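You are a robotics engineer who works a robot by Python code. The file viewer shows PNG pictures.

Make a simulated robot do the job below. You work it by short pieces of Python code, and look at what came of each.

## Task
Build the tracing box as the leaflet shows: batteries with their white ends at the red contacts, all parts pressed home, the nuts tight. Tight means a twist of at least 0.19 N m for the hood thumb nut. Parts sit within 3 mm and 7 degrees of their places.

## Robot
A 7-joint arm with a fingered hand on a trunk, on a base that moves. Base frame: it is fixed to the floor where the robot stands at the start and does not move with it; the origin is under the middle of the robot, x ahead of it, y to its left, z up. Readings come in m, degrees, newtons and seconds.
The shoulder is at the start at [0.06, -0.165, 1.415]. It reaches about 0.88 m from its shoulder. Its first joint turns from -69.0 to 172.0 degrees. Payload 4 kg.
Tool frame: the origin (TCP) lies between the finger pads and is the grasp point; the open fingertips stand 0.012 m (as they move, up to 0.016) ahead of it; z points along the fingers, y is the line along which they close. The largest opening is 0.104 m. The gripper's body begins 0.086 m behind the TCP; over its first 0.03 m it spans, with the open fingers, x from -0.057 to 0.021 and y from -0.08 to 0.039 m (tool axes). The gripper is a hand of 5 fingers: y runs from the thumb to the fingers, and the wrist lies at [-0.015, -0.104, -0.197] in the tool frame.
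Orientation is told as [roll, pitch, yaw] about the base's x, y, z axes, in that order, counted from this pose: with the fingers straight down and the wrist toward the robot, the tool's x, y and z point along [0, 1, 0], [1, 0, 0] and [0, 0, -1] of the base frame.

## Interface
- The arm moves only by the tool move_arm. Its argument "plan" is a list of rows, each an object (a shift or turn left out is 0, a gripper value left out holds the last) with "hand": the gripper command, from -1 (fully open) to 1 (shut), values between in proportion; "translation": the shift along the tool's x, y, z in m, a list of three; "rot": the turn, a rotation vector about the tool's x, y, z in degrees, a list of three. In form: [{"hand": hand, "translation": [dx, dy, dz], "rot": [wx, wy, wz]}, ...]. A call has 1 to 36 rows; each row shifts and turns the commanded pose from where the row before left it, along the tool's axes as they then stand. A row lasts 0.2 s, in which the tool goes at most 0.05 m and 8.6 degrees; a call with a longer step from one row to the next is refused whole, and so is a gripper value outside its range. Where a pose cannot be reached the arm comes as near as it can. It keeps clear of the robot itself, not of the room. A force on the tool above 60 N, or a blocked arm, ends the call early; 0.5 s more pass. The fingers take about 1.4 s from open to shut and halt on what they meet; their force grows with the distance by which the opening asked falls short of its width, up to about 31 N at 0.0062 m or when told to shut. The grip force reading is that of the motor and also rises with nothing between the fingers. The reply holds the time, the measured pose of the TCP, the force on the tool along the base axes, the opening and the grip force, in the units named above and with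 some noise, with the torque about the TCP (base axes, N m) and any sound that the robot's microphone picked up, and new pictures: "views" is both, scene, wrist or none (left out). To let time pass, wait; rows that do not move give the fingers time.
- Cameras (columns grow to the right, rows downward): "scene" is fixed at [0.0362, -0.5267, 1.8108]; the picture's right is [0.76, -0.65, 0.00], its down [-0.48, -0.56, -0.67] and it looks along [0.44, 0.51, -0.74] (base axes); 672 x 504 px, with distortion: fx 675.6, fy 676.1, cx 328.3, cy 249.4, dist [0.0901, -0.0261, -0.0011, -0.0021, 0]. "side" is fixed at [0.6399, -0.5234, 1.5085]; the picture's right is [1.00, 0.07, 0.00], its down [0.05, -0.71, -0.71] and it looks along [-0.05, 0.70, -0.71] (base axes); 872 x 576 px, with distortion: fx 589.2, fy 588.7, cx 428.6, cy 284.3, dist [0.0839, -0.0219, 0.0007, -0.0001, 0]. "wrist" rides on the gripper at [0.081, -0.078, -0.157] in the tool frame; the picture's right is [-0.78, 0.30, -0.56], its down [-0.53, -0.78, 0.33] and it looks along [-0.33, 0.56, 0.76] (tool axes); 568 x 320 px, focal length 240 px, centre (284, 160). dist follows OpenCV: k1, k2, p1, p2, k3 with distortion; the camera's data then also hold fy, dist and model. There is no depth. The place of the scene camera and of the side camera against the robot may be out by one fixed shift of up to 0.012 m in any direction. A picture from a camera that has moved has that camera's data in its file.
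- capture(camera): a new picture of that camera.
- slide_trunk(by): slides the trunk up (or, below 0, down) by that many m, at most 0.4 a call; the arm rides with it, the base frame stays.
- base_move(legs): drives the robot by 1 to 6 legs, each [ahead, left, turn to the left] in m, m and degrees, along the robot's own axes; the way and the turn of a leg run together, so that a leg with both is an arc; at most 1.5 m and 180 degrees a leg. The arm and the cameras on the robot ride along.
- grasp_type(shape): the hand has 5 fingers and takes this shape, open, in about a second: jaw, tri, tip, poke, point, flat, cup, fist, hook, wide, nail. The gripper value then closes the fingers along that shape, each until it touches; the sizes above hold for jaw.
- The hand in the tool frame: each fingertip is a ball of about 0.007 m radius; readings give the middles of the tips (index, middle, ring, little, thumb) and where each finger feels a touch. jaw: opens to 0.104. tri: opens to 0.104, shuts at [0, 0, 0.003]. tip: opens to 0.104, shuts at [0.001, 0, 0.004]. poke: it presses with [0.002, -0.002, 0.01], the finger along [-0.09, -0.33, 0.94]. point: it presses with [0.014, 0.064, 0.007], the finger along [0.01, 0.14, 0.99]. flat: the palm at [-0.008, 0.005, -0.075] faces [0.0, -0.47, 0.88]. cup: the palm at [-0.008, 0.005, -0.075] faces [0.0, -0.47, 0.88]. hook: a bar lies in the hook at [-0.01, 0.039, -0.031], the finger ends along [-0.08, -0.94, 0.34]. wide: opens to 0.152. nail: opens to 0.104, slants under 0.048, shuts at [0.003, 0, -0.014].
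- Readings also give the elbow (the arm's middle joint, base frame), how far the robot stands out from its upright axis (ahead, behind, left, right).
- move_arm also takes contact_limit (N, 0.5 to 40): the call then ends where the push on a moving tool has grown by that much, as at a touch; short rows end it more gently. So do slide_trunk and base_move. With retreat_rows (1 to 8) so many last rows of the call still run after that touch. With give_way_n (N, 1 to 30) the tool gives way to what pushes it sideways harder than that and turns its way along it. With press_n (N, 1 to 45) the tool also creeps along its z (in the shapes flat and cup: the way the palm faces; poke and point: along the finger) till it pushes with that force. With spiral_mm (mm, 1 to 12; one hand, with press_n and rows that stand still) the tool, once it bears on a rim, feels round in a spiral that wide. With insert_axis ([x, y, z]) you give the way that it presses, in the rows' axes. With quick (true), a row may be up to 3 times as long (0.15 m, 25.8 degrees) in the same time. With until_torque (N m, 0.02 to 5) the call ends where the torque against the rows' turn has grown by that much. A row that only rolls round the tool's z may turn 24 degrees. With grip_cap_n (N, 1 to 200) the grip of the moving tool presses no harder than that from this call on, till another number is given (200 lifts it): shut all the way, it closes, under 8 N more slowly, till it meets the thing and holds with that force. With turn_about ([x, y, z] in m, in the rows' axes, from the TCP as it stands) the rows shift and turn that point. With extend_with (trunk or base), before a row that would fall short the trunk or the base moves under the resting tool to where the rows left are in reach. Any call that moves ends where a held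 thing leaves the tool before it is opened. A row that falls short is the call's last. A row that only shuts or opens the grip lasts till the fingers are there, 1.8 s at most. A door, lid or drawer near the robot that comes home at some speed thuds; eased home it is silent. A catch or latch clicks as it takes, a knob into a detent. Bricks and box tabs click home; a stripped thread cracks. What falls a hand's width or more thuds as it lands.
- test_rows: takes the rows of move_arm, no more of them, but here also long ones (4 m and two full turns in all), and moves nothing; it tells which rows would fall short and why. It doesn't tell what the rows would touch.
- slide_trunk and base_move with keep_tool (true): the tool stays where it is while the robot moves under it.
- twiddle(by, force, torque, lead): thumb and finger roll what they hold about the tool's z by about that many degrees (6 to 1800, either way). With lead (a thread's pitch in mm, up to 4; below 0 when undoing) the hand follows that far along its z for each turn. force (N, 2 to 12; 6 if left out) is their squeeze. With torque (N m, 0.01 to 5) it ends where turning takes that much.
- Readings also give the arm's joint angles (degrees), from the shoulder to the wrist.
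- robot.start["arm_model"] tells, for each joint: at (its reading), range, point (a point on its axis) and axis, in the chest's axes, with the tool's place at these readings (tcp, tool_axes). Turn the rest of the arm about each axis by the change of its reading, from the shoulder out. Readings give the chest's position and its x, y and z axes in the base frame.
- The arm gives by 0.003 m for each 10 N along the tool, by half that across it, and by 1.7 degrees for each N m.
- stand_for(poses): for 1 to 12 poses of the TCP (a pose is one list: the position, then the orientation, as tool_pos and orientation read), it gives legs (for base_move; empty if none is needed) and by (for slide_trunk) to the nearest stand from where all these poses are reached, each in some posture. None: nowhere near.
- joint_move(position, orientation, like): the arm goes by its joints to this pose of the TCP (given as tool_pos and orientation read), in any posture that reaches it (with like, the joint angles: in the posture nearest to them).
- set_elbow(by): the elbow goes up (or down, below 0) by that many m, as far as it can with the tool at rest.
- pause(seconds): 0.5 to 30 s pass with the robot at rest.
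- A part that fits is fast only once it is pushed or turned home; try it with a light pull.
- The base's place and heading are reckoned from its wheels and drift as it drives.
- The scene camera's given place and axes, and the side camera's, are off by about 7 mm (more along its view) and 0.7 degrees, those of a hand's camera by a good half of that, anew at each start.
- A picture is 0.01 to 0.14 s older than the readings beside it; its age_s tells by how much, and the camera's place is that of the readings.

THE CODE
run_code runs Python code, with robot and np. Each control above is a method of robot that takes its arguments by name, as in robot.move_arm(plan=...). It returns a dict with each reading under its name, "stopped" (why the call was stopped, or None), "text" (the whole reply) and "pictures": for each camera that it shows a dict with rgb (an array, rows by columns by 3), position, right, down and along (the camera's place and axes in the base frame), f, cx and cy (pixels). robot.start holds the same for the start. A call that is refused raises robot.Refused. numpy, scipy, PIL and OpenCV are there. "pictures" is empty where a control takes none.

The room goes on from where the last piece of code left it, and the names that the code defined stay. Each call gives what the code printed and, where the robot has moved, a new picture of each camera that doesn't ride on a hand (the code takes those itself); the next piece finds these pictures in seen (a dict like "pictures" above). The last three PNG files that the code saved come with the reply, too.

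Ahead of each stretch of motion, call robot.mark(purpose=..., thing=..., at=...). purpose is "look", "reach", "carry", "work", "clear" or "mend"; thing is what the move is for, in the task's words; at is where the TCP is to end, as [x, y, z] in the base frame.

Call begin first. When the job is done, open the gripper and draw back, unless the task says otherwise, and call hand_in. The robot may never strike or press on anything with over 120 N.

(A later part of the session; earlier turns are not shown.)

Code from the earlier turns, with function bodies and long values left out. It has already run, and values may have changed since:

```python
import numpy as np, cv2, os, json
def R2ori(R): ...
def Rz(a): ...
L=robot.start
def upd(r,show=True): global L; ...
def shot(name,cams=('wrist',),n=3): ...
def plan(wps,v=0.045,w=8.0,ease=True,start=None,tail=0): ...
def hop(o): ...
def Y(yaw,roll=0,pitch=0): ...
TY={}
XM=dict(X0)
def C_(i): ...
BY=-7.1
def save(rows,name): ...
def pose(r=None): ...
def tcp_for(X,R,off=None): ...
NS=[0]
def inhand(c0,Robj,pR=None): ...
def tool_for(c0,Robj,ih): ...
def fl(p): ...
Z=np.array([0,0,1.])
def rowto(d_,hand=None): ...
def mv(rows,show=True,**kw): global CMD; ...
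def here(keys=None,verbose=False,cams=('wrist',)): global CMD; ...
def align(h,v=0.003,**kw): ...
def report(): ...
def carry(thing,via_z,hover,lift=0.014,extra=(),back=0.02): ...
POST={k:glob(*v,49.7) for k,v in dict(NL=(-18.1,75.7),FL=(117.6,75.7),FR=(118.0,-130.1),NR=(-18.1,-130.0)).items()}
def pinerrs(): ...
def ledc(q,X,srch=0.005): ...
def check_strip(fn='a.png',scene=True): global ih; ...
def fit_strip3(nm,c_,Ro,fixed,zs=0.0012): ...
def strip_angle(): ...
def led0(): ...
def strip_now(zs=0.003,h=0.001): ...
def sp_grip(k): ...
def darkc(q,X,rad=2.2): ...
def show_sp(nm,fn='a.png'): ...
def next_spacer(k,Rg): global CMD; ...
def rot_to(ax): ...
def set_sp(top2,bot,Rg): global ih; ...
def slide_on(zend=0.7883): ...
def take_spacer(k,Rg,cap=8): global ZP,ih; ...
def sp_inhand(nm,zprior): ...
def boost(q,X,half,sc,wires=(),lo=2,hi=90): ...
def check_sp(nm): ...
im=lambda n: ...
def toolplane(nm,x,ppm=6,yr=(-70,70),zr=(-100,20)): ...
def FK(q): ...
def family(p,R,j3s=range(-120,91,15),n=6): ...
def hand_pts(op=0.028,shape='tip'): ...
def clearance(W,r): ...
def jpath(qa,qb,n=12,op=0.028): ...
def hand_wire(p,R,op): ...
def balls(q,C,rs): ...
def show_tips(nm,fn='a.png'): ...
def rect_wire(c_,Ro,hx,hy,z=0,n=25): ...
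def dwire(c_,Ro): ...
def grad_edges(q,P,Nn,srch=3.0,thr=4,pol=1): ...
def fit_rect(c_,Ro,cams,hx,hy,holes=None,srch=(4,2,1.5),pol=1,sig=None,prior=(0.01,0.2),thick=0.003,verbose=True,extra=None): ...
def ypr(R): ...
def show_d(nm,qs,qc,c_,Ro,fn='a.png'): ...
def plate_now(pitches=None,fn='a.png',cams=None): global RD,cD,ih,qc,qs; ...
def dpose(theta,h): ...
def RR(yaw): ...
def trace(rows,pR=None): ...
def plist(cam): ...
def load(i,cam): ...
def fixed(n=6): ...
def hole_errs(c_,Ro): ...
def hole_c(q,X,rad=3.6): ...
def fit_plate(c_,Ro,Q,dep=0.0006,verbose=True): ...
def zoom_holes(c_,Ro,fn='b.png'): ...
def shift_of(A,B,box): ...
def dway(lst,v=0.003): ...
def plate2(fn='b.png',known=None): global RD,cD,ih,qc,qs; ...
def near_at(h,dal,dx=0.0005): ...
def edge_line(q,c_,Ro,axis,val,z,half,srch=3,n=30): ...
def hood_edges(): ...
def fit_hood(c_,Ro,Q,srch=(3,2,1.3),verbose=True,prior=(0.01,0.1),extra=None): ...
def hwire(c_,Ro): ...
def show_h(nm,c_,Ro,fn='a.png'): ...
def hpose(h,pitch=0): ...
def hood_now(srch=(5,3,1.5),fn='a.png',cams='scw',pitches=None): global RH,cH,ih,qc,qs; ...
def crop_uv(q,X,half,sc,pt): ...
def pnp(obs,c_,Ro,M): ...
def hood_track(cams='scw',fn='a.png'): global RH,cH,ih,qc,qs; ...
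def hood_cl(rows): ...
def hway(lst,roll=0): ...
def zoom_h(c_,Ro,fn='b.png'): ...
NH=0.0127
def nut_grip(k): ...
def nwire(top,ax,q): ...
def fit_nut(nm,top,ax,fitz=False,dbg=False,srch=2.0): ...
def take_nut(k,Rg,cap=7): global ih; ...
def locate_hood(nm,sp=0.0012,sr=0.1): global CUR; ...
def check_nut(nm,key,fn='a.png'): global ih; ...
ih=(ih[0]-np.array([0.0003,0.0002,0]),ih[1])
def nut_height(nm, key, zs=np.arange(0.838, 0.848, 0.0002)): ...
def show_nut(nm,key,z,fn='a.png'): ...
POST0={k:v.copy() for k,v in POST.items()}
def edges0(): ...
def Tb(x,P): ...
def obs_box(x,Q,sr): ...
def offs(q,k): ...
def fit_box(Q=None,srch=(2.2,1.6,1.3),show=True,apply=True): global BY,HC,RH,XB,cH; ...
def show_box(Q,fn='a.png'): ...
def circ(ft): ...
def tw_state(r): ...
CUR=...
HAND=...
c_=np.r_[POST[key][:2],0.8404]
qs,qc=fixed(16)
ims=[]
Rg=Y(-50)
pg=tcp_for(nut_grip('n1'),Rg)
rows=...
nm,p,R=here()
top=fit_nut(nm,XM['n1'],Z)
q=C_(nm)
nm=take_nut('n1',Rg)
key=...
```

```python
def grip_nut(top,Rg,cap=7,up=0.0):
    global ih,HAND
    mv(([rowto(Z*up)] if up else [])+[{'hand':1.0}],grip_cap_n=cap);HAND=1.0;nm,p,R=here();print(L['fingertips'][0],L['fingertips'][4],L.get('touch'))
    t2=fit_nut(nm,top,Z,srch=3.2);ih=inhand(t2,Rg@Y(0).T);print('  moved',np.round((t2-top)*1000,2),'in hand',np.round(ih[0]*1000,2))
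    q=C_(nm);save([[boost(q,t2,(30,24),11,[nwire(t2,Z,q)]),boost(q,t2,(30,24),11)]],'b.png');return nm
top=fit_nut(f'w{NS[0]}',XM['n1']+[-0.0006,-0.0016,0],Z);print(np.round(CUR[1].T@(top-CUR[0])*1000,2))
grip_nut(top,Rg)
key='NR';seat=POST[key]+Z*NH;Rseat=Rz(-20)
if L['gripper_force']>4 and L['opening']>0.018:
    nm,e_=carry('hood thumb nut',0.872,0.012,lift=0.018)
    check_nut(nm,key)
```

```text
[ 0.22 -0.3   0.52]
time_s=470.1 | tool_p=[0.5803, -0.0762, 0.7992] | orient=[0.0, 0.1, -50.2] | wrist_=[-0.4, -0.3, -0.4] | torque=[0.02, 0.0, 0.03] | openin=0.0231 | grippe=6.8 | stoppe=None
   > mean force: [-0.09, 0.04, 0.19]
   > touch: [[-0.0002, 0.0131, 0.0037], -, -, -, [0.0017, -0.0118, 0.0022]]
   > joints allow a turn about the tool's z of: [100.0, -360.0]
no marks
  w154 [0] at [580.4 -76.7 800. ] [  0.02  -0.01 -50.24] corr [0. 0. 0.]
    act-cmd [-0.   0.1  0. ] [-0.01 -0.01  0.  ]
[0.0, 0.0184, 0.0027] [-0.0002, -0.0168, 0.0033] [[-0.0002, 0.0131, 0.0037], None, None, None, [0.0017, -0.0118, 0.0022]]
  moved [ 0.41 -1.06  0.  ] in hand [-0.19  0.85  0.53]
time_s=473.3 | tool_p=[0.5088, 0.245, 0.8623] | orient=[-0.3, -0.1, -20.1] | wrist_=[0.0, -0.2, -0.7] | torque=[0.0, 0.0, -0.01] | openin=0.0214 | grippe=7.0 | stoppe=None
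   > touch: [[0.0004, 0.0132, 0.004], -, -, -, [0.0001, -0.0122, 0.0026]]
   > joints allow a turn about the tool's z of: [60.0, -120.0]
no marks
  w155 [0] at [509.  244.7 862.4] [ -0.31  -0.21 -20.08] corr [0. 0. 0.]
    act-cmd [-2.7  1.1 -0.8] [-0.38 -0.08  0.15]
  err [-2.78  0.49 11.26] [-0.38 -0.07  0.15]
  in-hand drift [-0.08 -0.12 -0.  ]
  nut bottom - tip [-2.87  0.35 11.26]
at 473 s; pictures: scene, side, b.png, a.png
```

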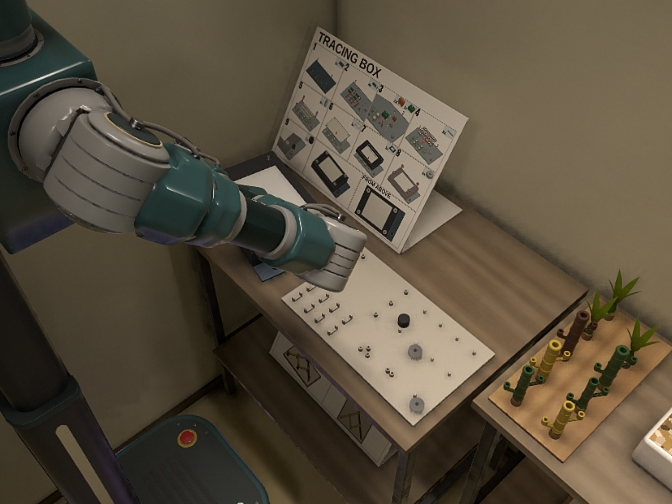

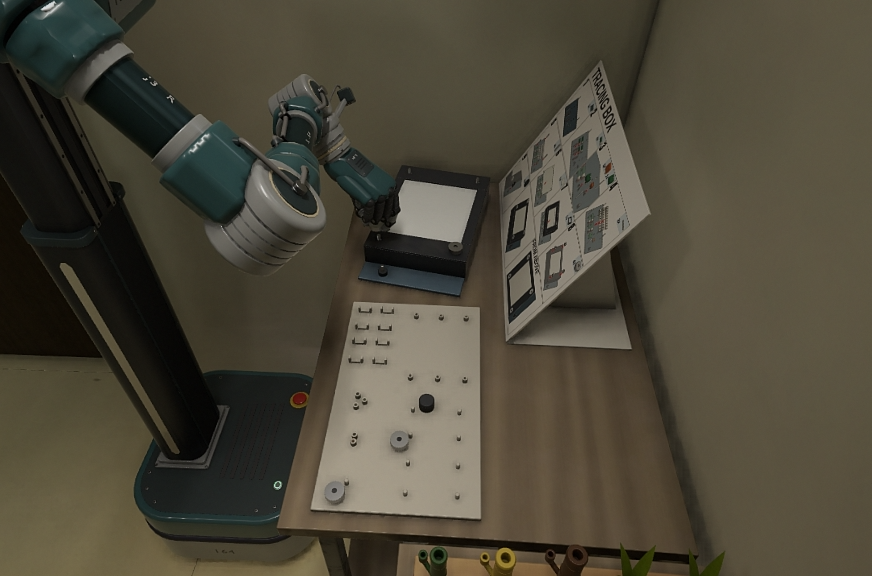

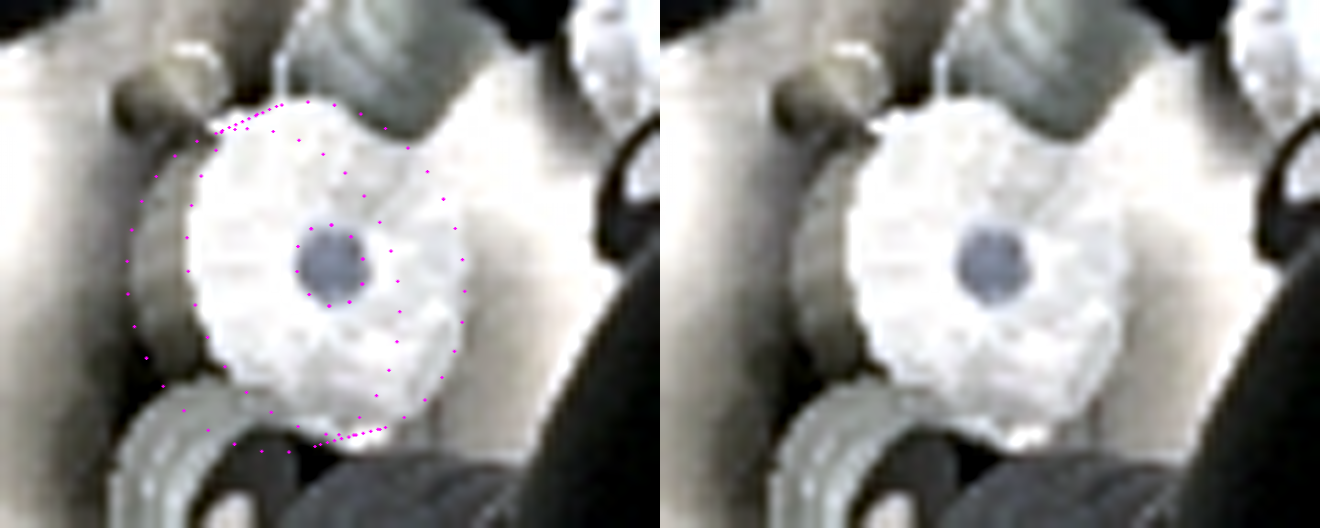

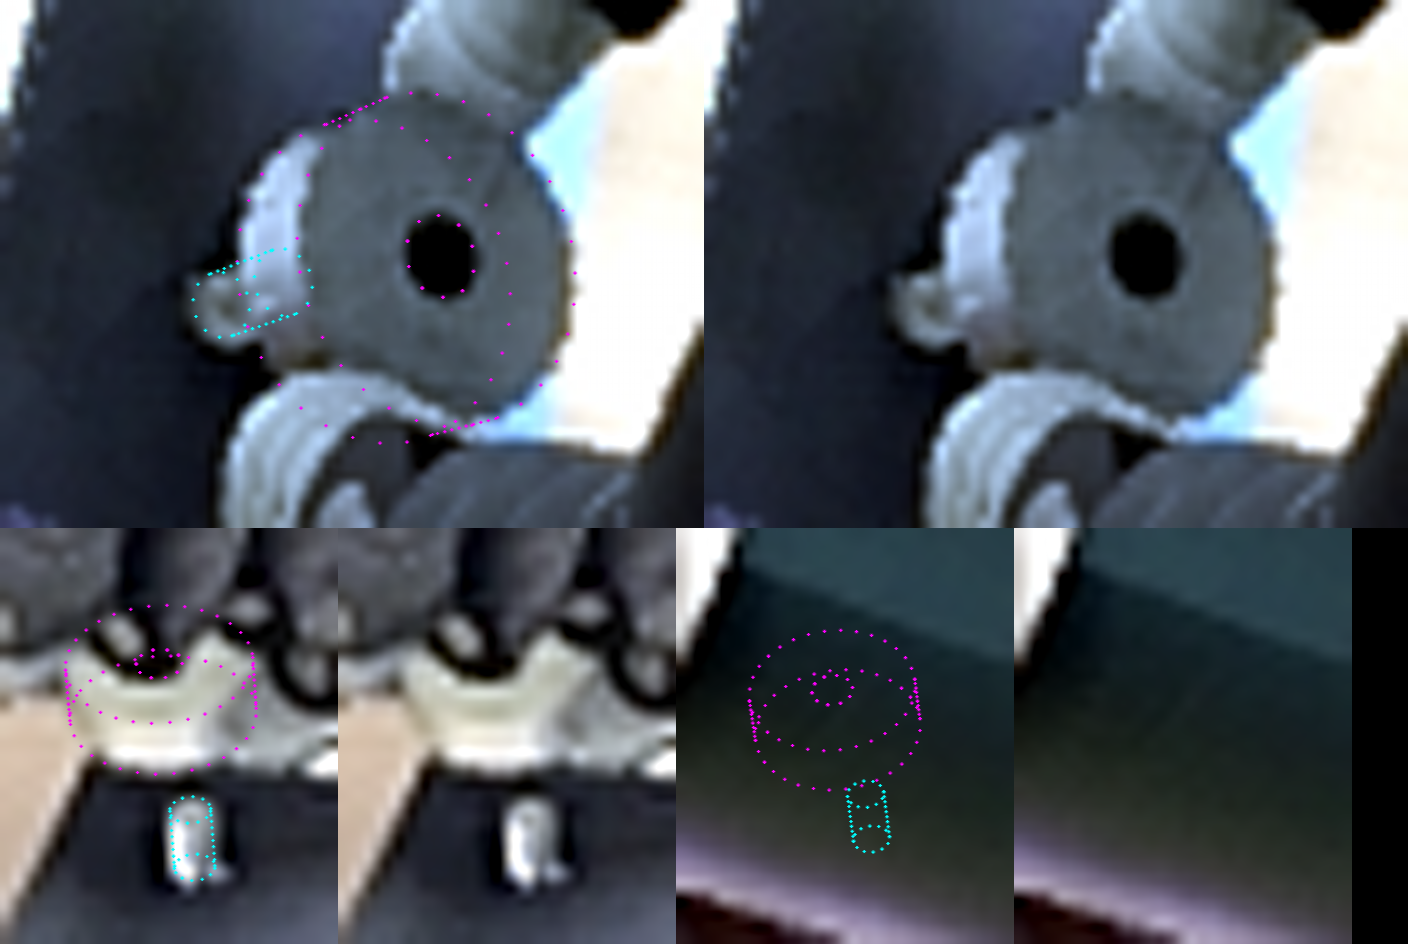

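```python
seat=seat+np.array([-0.0005,0.0002,0])
nm,e_=align(0.003,v=0.005)
check_nut(nm,key)
```

```text
time_s=474.1 | tool_p=[0.5117, 0.2424, 0.8534] | orient=[0.0, -0.1, -20.2] | wrist_=[0.5, 0.0, 0.3] | torque=[0.0, 0.0, -0.02] | openin=0.0214 | grippe=7.1 | stoppe=None
   > touch: [[-0.0009, 0.0139, 0.0038], -, -, -, [-0.0003, -0.0128, 0.0027]]
   > joints allow a turn about the tool's z of: [60.0, -120.0]
no marks
  w156 [0] at [512.1 242.1 854.1] [  0.01  -0.15 -20.13] corr [0. 0. 0.]
    act-cmd [-1.8 -0.8 -0.8] [-0.44 -0.21  0.26]
  err [ 1.17 -1.67  2.94] [-0.05 -0.13  0.1 ]
  in-hand drift [-0.08 -0.12 -0.  ]
  nut bottom - tip [ 0.54 -1.63  2.94]
at 474 s; pictures: scene, side, a.png
```

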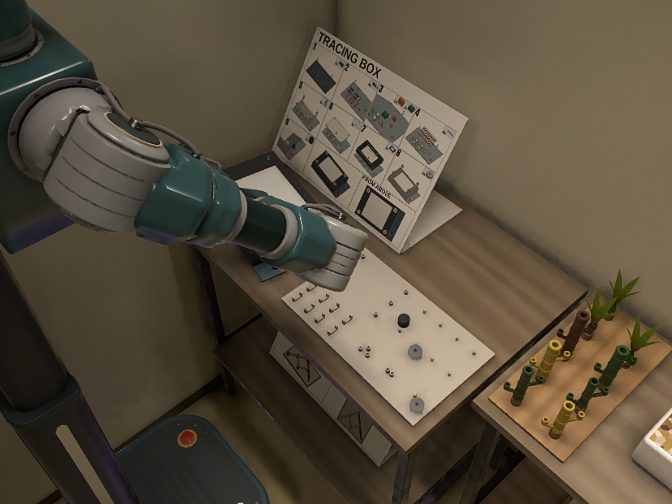

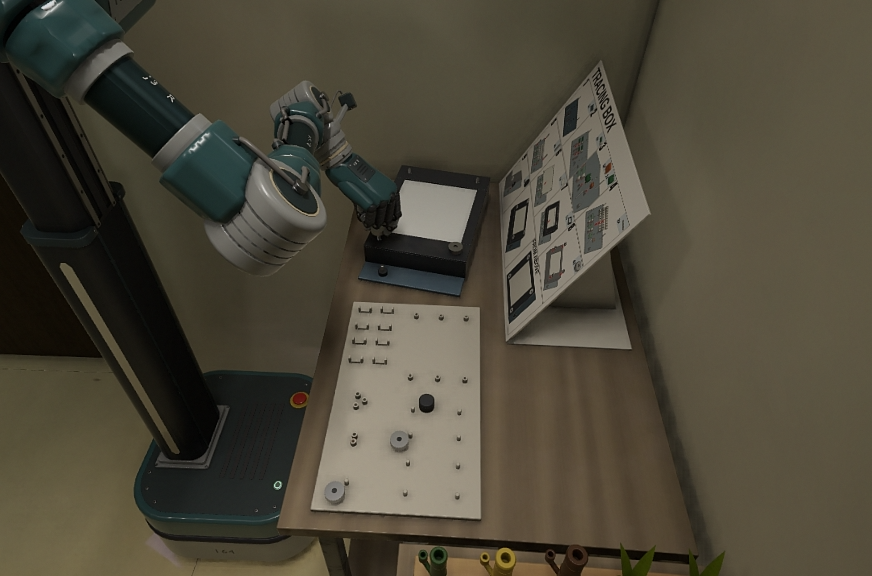

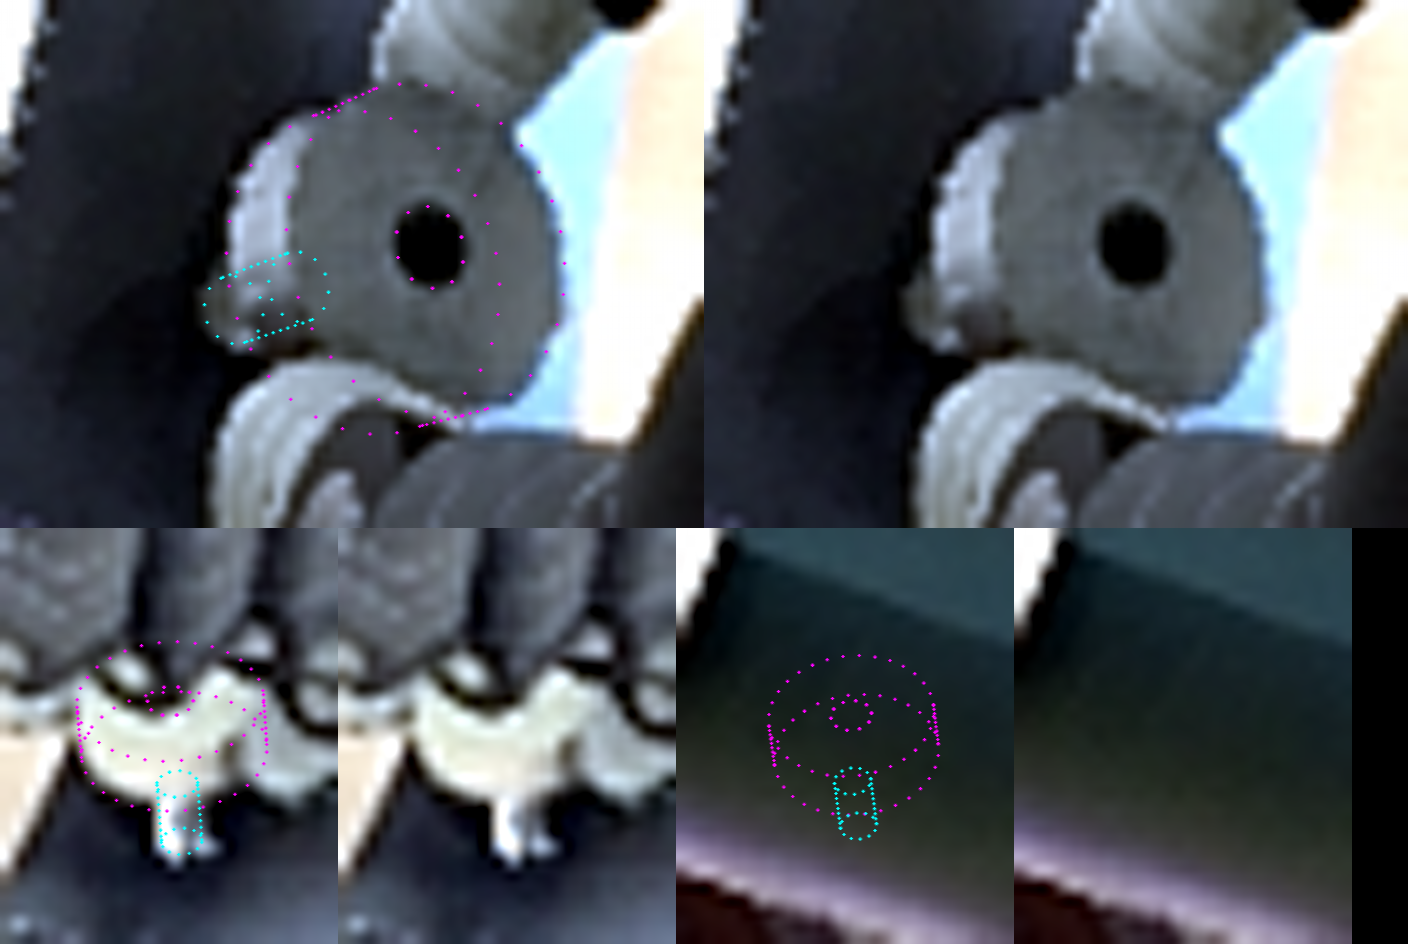

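```python
d_=Rz(BY)@np.array([-0.0006,0.0013,0])
r=mv([rowto(d_-Z*0.0008),rowto(-Z*0.0015),rowto(-Z*0.002),rowto(-Z*0.002),rowto(-Z*0.002),rowto(-Z*0.0012),rowto(-Z*0.0012),rowto(-Z*0.001)],contact_limit=2.0)
nm,e_=report()
check_nut(nm,key)
```

```text
time_s=475.8 | tool_p=[0.511, 0.245, 0.8486] | orient=[0.1, -0.2, -20.0] | wrist_=[0.5, -0.7, -0.5] | torque=[0.01, 0.0, -0.02] | openin=0.0212 | grippe=7.2 | stoppe=stopped in row 6: the force on the tool changed by as much as was asked; the commanded pose now lies on the row's line, as far along as the tool got
   > touch: [[0.0003, 0.0128, 0.0039], -, -, -, [0.0, -0.0113, 0.0028]]
   > joints allow a turn about the tool's z of: [60.0, -120.0]
   > stopped in row 6: the force on the tool changed by as much as was asked; the commanded pose now lies on the row's line, as far along as the tool got
no marks
  w157 [0] at [511.4 244.7 848.6] [  0.14  -0.16 -20.  ] corr [0. 0. 0.]
    cmd reset
  err [-0.19  0.67 -2.58] [ 0.07 -0.18  0.24]
  in-hand drift [-0.39  0.43 -0.  ]
  nut bottom - tip [-0.31  0.34 -2.58]
at 476 s; pictures: scene, side, a.png
```

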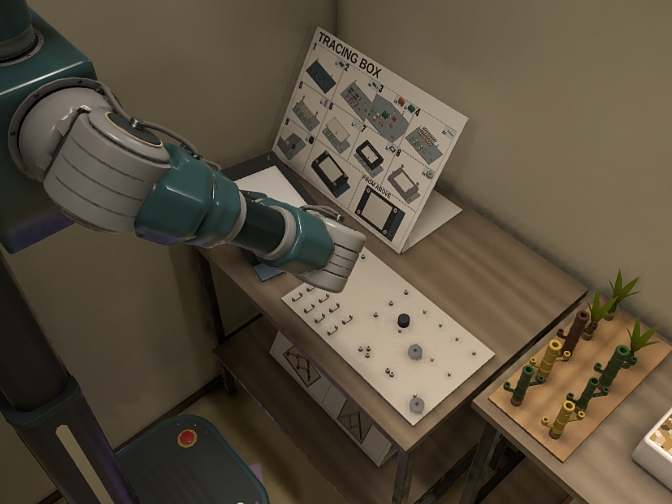

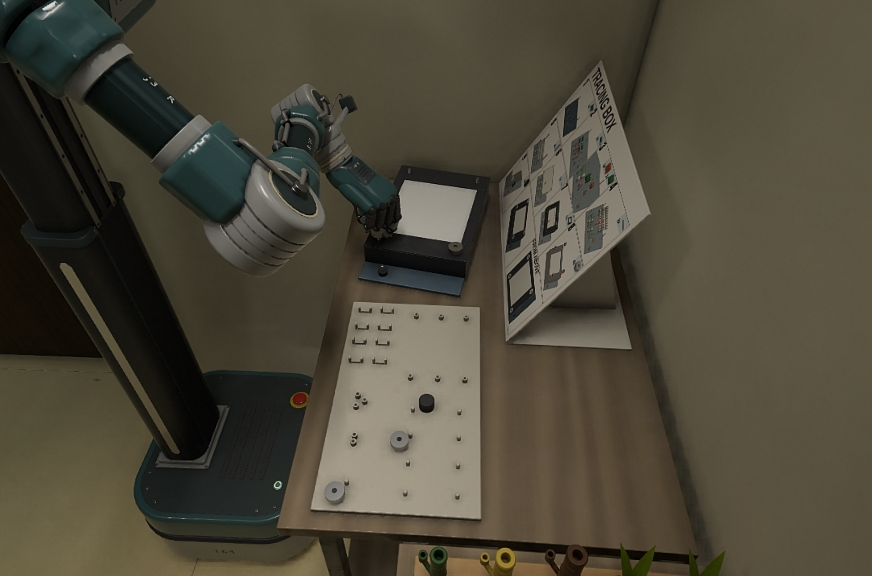

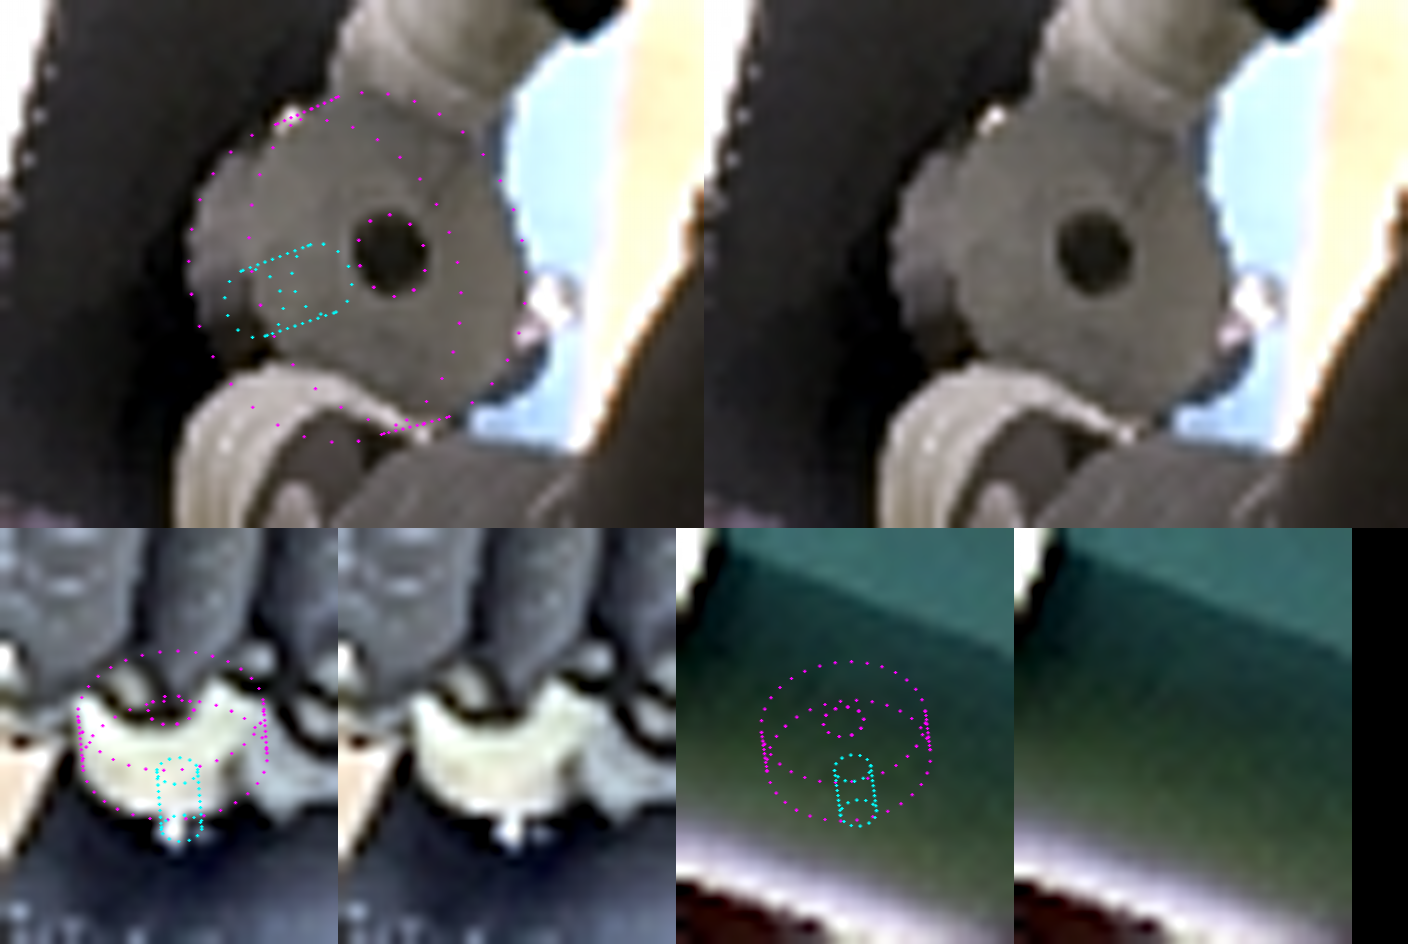

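```python
r=mv([rowto(-Z*0.001) for i in range(5)],contact_limit=3.0)
nm,e_=report()
check_nut(nm,key)
```

```text
time_s=477.1 | tool_p=[0.5116, 0.2433, 0.8447] | orient=[0.0, -0.2, -20.1] | wrist_=[-0.4, -1.2, 1.5] | torque=[-0.03, -0.02, -0.02] | openin=0.0212 | grippe=7.2 | stoppe=None
   > touch: [[0.0, 0.0131, 0.0027], -, -, -, [0.0, -0.0105, 0.003]]
   > joints allow a turn about the tool's z of: [60.0, -120.0]
no marks
  w158 [0] at [511.7 244.  844.2] [  0.01  -0.14 -20.13] corr [0. 0. 0.]
    act-cmd [ 0.3 -0.7  0.6] [-0.12  0.06 -0.13]
  err [ 0.63 -0.4  -6.98] [-0.06 -0.12  0.11]
  in-hand drift [-0.47  0.32 -0.  ]
  nut bottom - tip [ 0.37 -0.81 -6.98]
at 477 s; pictures: scene, side, a.png
```

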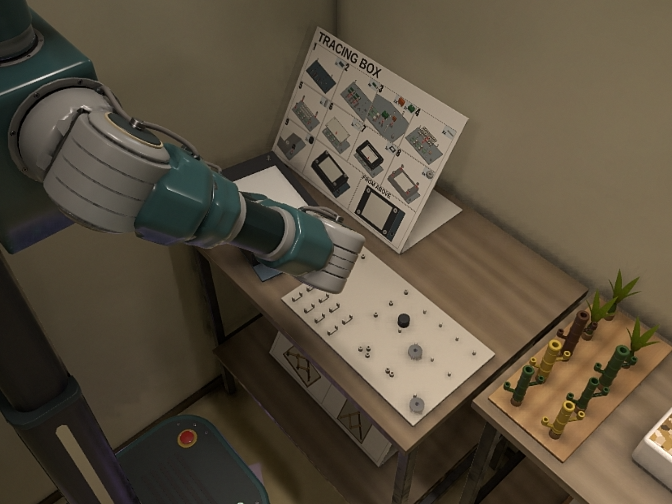

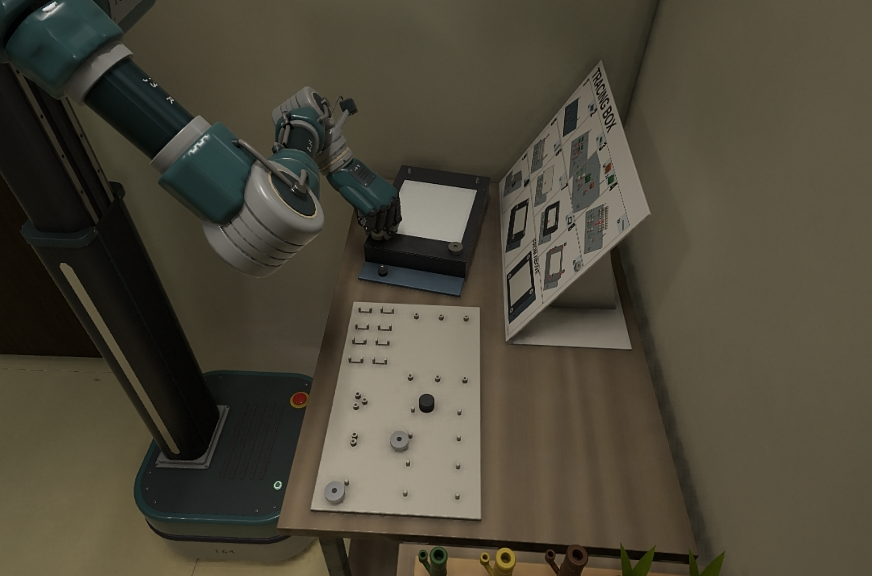

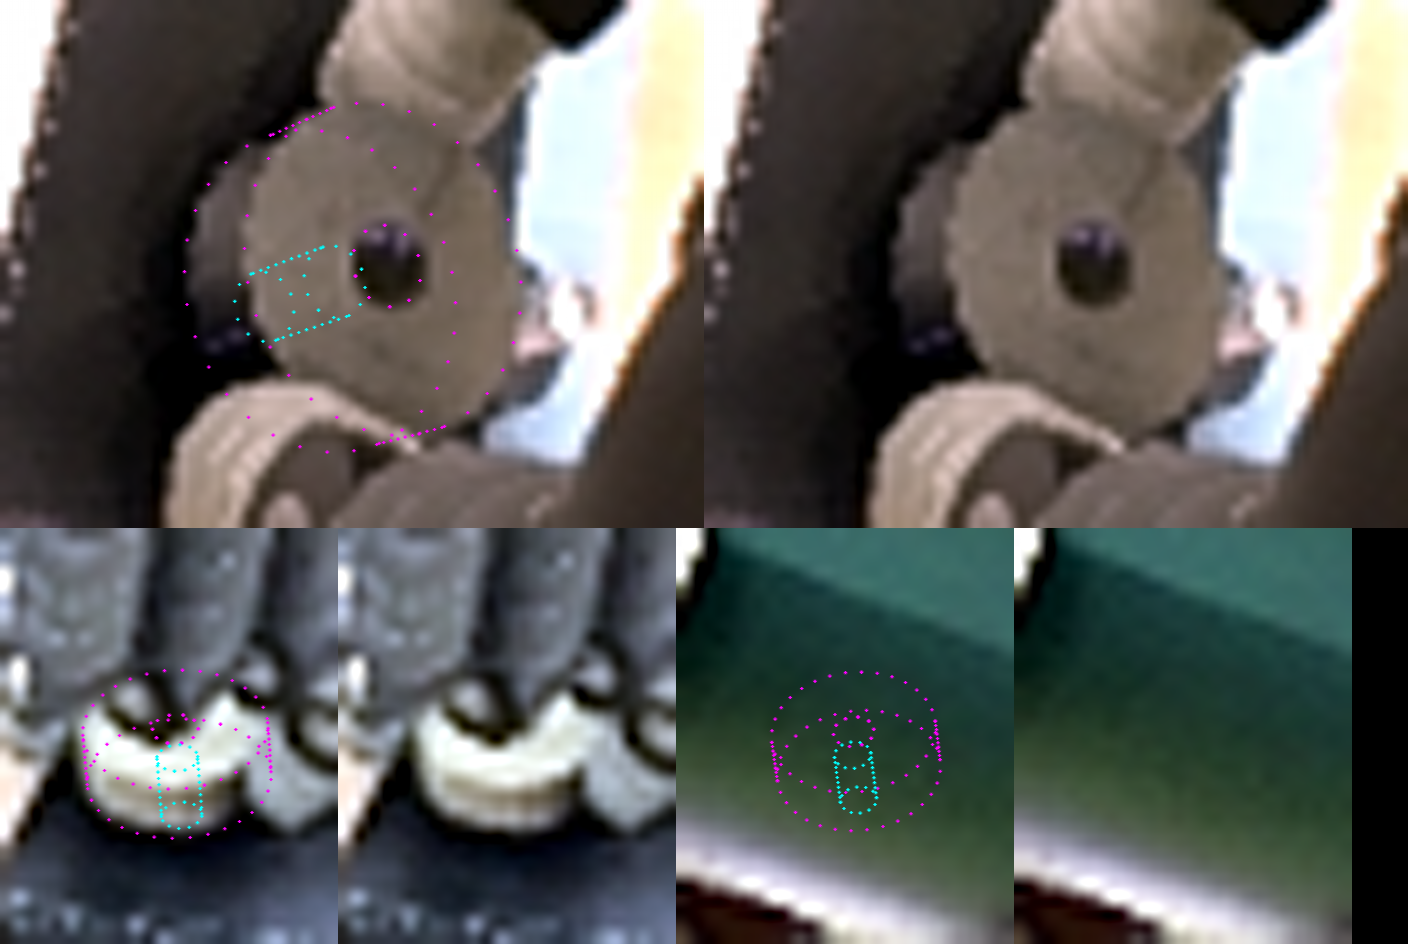

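```python
robot.mark(purpose='work',thing='hood thumb nut',at=fl(CUR[0]-Z*0.003))
r=upd(robot.twiddle(by=1400,force=8,torque=0.1,lead=0.7)); CMD=None
print(r['text'])
nm,p,R=here();print(nut_height(nm,key));show_nut(nm,key,0.8404);Q=fit_box(show=False)
```

```text
time_s=550.5 | tool_p=[0.5006, 0.255, 0.8414] | orient=[0.4, -0.2, 59.4] | wrist_=[1.0, 0.4, -0.1] | torque=[-0.01, 0.01, 0.0] | openin=0.0356 | grippe=0.0 | stoppe=the twist at the wrist rose to the torque asked for
   > mean force: [-0.32, 0.72, 1.24]
   > fingers rolled: 1125.0
   > strokes: 27
time_s: 550.5
tool_pos: [0.5006, 0.255, 0.8414]
orientation: [0.4, -0.2, 59.4]
wrist_force: [1.0, 0.4, -0.1]
mean force: [-0.32, 0.72, 1.24]
torque: [-0.01, 0.01, 0.0]
opening: 0.0356
gripper_force: 0.0
shape: tip
fingertips: [[-0.001, 0.0236, 0.0034], [-0.009, -0.0043, -0.0467], [-0.0253, -0.0068, -0.0556], [-0.036, -0.0079, -0.0617], [0.0001, -0.0253, 0.0028]]
joint angles: [68.2, 23.5, -125.4, 107.8, 9.9, -37.2, 72.2]
elbow: [0.4993, -0.1076, 1.2149]
trunk travel left (down, up): [-0.839, 0.071]
robot x, y, heading: [0.1472, 0.1735, 0.3]
stands out: [0.426, 0.24, 0.24, 0.362]
chest position: [0.1506, 0.1753, 1.3434]
chest axes: [[1.0, 0.0026, -0.0023], [-0.0026, 1.0, 0.0016], [0.0023, -0.0016, 1.0]]
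fingers rolled: 1125.0
strokes: 27
stopped: the twist at the wrist rose to the torque asked for
no marks
  w159 [0] at [500.9 255.1 841. ] [ 0.37 -0.09 59.43] corr [0. 0. 0.]
    cmd reset
(np.float64(0.8409999999999996), np.float64(0.0020000000000000018))
  box [-8.76  1.53] -2.34 change [ 0.44 -2.01] 0.85
at 551 s; pictures: scene, side, a.png
```

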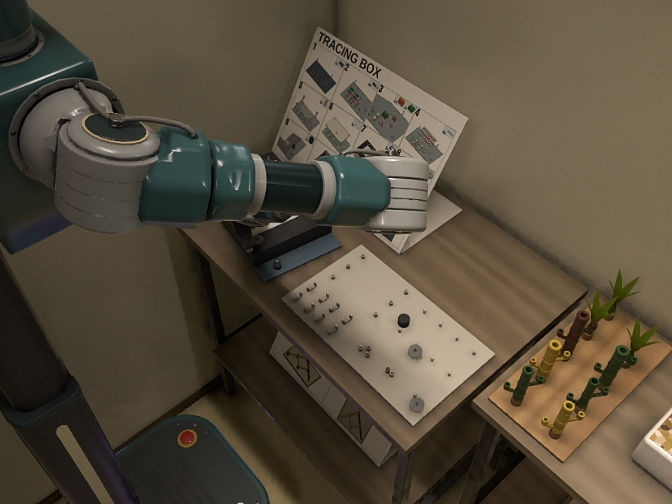

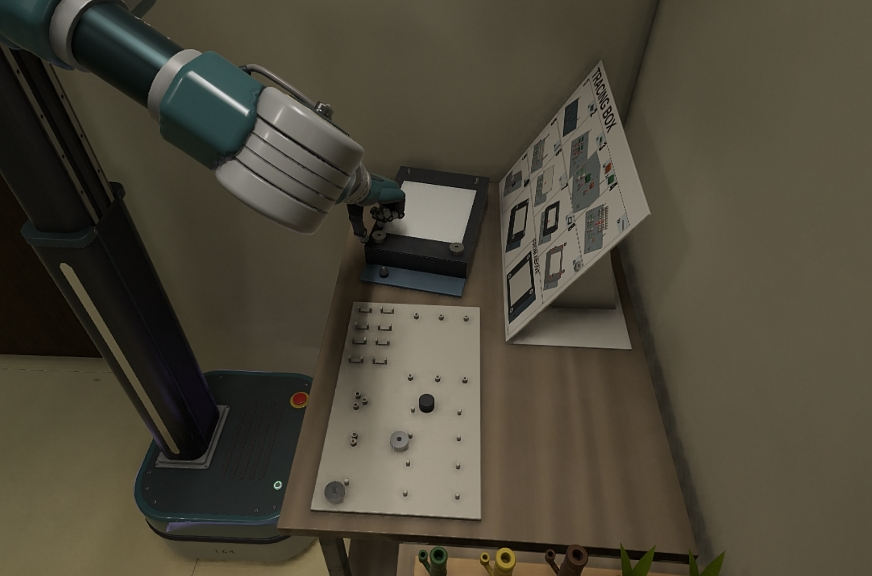

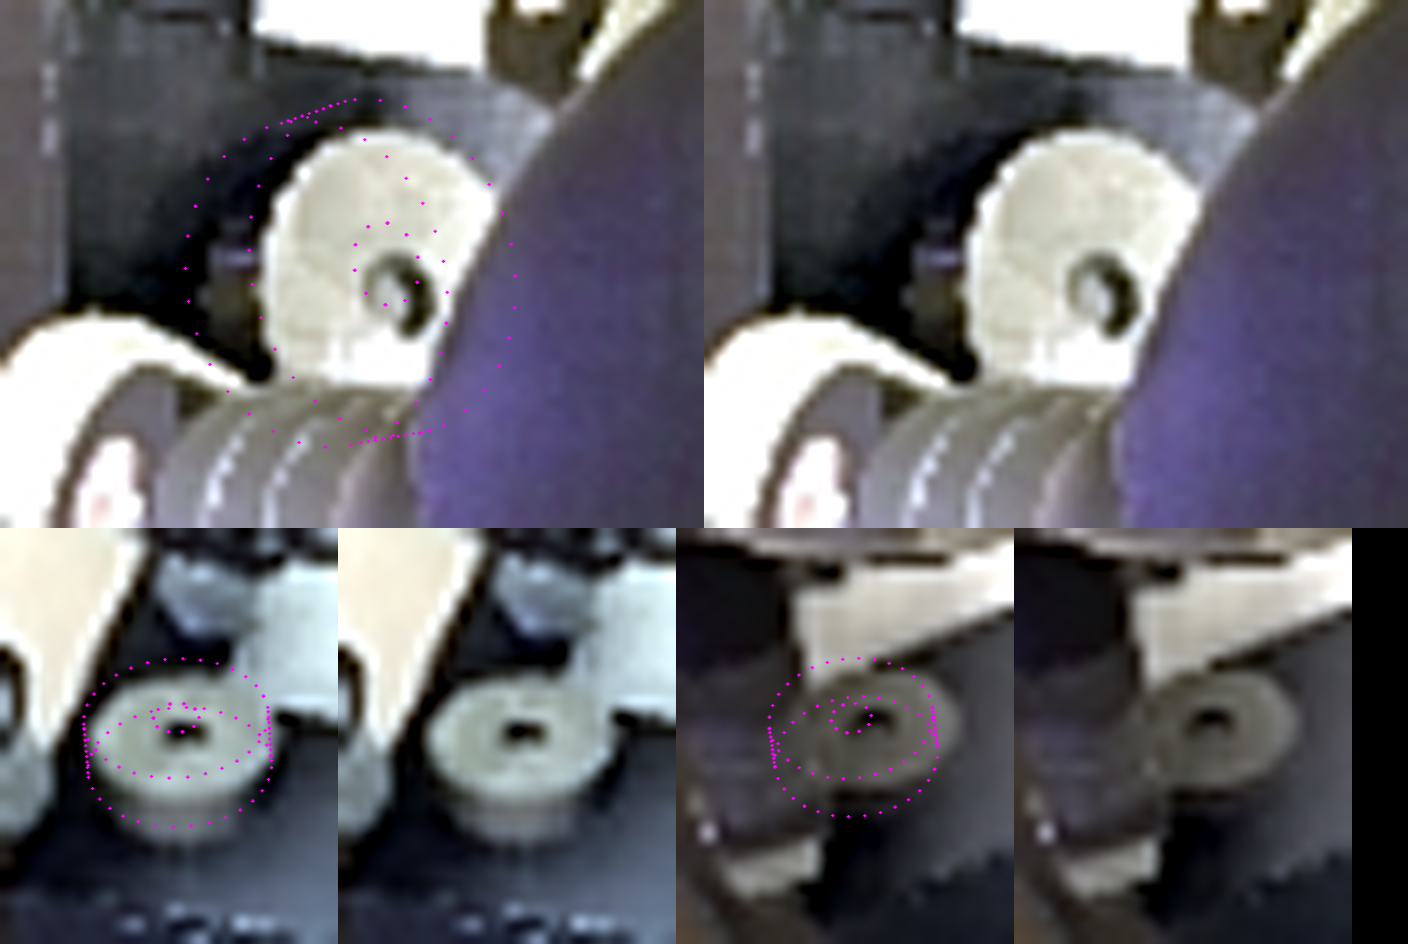

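```python
HAND=hop(0.0356)
Rg=Y(-12)
pg=tcp_for(nut_grip('n2'),Rg);p,R=CUR
rows=plan([(p+Z*0.024,R,None,0.012),(np.r_[p[:2]+(pg-p)[:2]*0.12,0.872],Y(50),hop(0.040),0.035),(np.r_[pg[:2]+[-0.008,0.035],0.85],Rg,None,0.045),(pg+Z*0.032,Rg,None,0.025),(pg+Z*0.017,Rg,None,0.012)],start=CUR,tail=1)
t_=robot.test_rows(plan=rows)['text'];print(len(rows),t_)
if t_.startswith('every row'):
    robot.mark(purpose='reach',thing='hood thumb nut',at=fl(pg))
    mv(rows);nm,p,R=here();print(L['fingertips'],L['joint angles'],L['elbow'])
    top=fit_nut(nm,XM['n2'],Z);print(np.round((top-XM['n2'])*1000,2))
    q=C_(nm);save([[boost(q,top,(50,40),7,[nwire(top,Z,q)]),boost(q,top,(50,40),7)]],'a.png')
    Q=fit_box();show_box(Q,'b.png')
```

```text
16 every row is in reach
fingertips at the last pose, as now bent (base frame): [[0.608, -0.132, 0.812], [0.578, -0.135, 0.863], [0.572, -0.15, 0.872], [0.569, -0.16, 0.878], [0.56, -0.122, 0.813]]
time_s=553.8 | tool_p=[0.5846, -0.1264, 0.8162] | orient=[0.2, 0.2, -11.7] | wrist_=[-0.2, -0.1, -1.1] | torque=[-0.01, -0.04, 0.0] | openin=0.0402 | grippe=0.1 | stoppe=None
   > joints allow a turn about the tool's z of: [140.0, -330.0]
no marks
  w160 [0] at [ 584.2 -126.4  816. ] [  0.23   0.16 -11.7 ] corr [0. 0. 0.]
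    act-cmd [ 0.7 -1.  -0.9] [0.26 0.11 0.3 ]
[[-0.0001, 0.027, 0.0042], [-0.009, -0.0043, -0.0467], [-0.0253, -0.0068, -0.0556], [-0.036, -0.0079, -0.0617], [-0.0002, -0.0282, 0.0025]] [57.3, 64.6, -113.4, 102.2, 1.1, -42.8, 108.5] [0.3407, -0.2857, 1.2509]
[ 0.45 -2.37  0.  ]
  box [-9.    1.42] -2.3 change [-0.24 -0.12] 0.03
{'si.topy-1': (15, 0.2), 'si.topx-1': (24, -0.09), 'si.topy+1': (24, -0.22), 'si.winy-1': (21, -0.09), 'si.winx-1': (24, 0.14), 'si.winy+1': (13, -0.48), 'si.winx+1': (19, 0.41), 'si.boty-1': (22, -0.42), 'si.botx+1': (6, 0.2), 'si.brdy-1': (24, 0.1), 'si.brsx-1': (2, -0.7), 'si.brsx+1': (12, -0.08), 'sc.topy-1': (11, 0.26), 'sc.topx-1': (3, -0.53), 'sc.topy+1': (20, -0.09), 'sc.topx+1': (18, 0.14), 'sc.winy-1': (19, -0.03), 'sc.winx-1': (0, -0.85), 'sc.winy+1': (22, -0.24), 'sc.winx+1': (24, -0.09), 'sc.boty-1': (12, -0.24), 'sc.botx-1': (2, 0.28), 'sc.brdy-1': (5, -0.34), 'sc.brsx+1': (8, -0.33)}
at 554 s; pictures: scene, side, a.png, b.png
```

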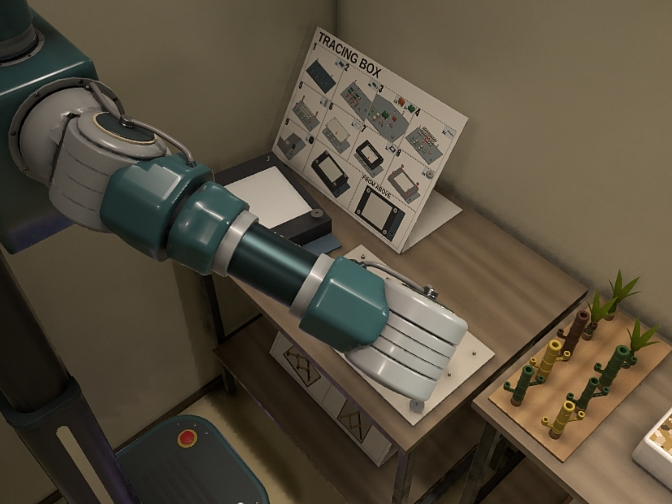

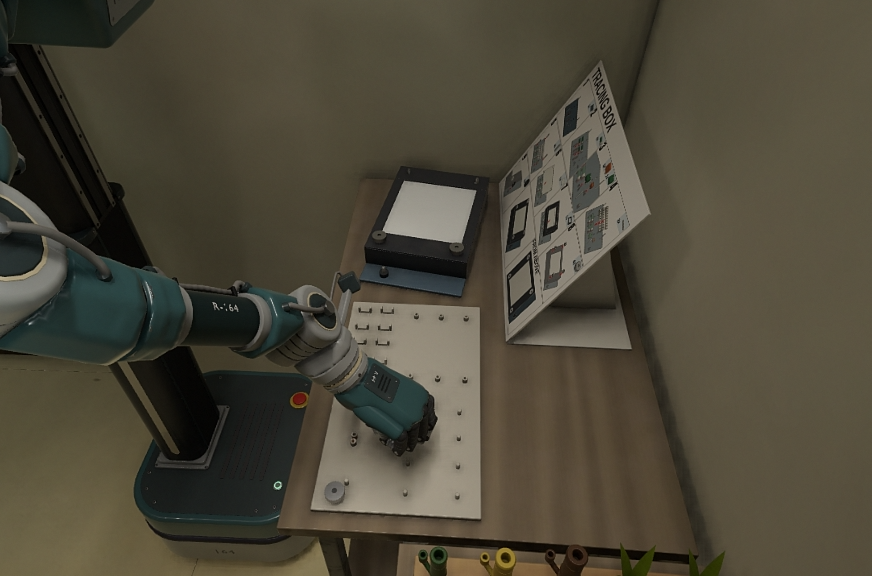

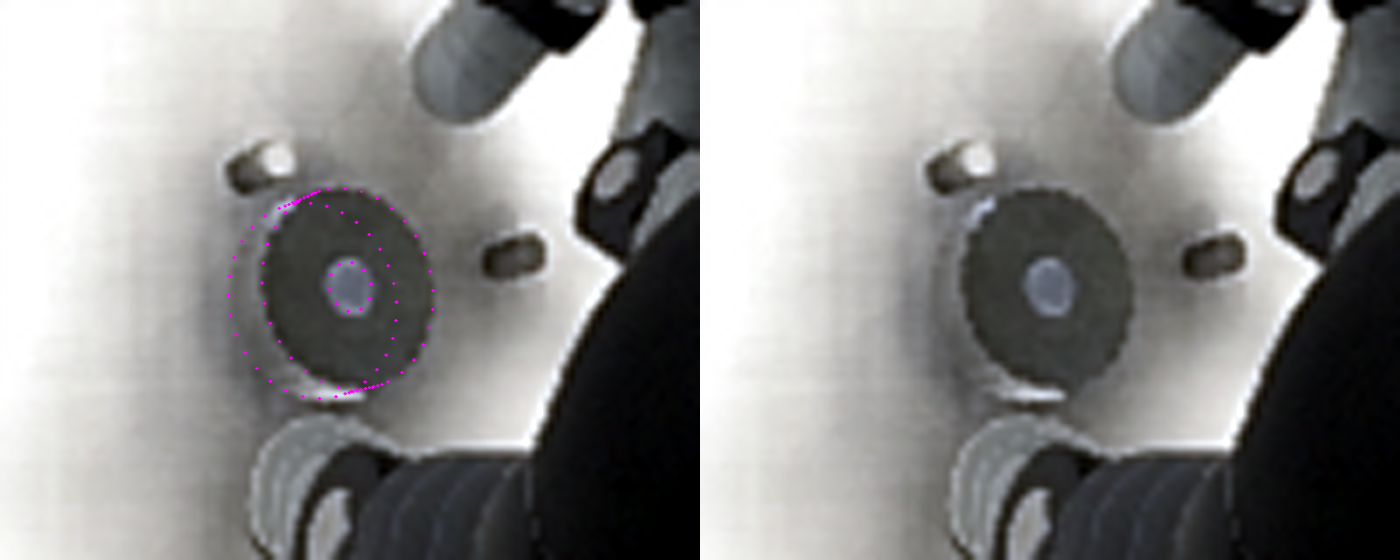

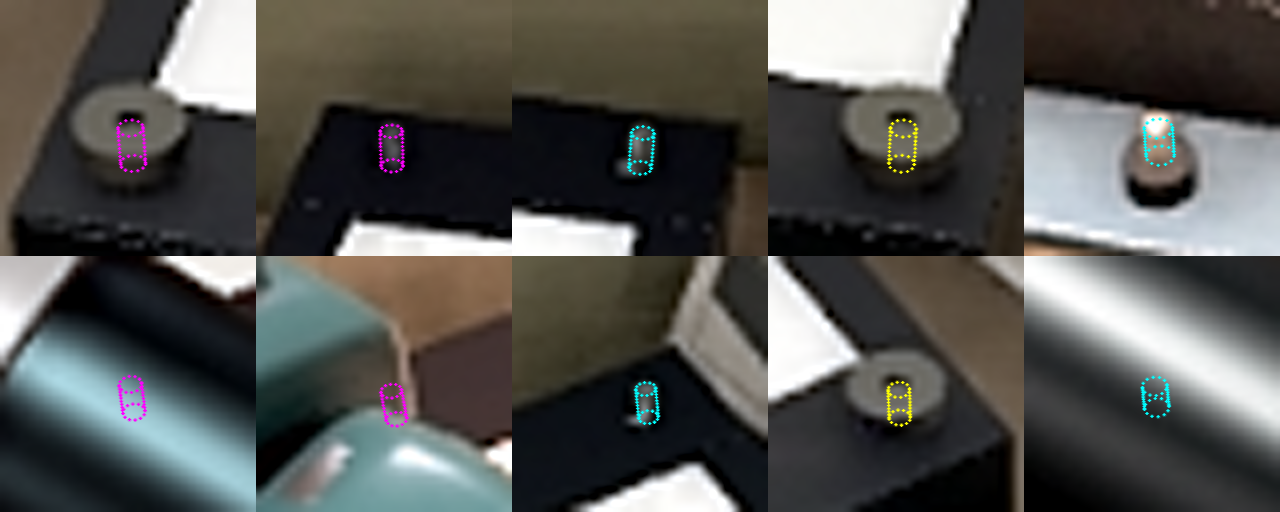

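```python
def take2(k,Rg,dz=0.0027):
    top=fit_nut(f'w{NS[0]}',XM[k],Z,srch=3.6);print('  nut seen at',np.round((top-XM[k])*1000,2));TY.pop(k,None)
    pg=tcp_for(top-Z*dz,Rg);r=mv(plan([(pg+Z*0.011,Rg,None,0.004),(pg+Z*0.002,Rg,None,0.005),(pg,Rg,None,0.002)],start=CUR,ease=False),contact_limit=3)
    p,R=pose(r);print('  off',np.round((p-pg)*1000,1))
    if p[2]-pg[2]>0.002: here();return None
    here();return grip_nut(top,Rg)
nm=take2('n2',Rg)
key='FL';seat=POST[key]+Z*NH+[-0.0003,0.0005,0];Rseat=Rz(48)
if nm and L['gripper_force']>4 and L['opening']>0.018:
    nm,e_=carry('hood thumb nut',0.872,0.012,lift=0.018)
    check_nut(nm,key);print(L['joint angles'],L['elbow'])
```

```text
nut seen at [ 0.45 -2.37  0.  ]
time_s=555.0 | tool_p=[0.5842, -0.1278, 0.7995] | orient=[-0.4, 0.2, -12.2] | wrist_=[-0.1, 0.4, 0.0] | torque=[-0.01, 0.03, -0.02] | openin=0.0402 | grippe=0.1 | stoppe=None
   > joints allow a turn about the tool's z of: [150.0, -330.0]
  off [ 0.2 -0.  -1. ]
no marks
  w161 [0] at [ 584.5 -127.5  800.3] [ -0.39   0.07 -12.18] corr [0. 0. 0.]
    act-cmd [ 1.2 -0.7 -1. ] [-0.11  0.27  0.12]
time_s=556.7 | tool_p=[0.5841, -0.1277, 0.7995] | orient=[-0.4, 0.2, -12.2] | wrist_=[-0.2, 0.3, 0.5] | torque=[0.03, 0.01, 0.02] | openin=0.0225 | grippe=3.5 | stoppe=None
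   > mean force: [-0.27, -0.12, 0.2]
   > touch: [[0.0013, 0.013, 0.0037], -, -, -, [0.0005, -0.0112, 0.0027]]
   > joints allow a turn about the tool's z of: [150.0, -330.0]
no marks
  w162 [0] at [ 584.4 -127.4  800.3] [ -0.4    0.07 -12.18] corr [0. 0. 0.]
    act-cmd [ 1.1 -0.6 -1. ] [-0.11  0.27  0.12]
[-0.0001, 0.0173, 0.004] [0.0003, -0.0172, 0.0024] [[0.0013, 0.013, 0.0037], None, None, None, [0.0005, -0.0112, 0.0027]]
  moved [1.53 1.18 0.  ] in hand [1.58 0.9  0.85]
at 557 s; pictures: scene, side, b.png
```

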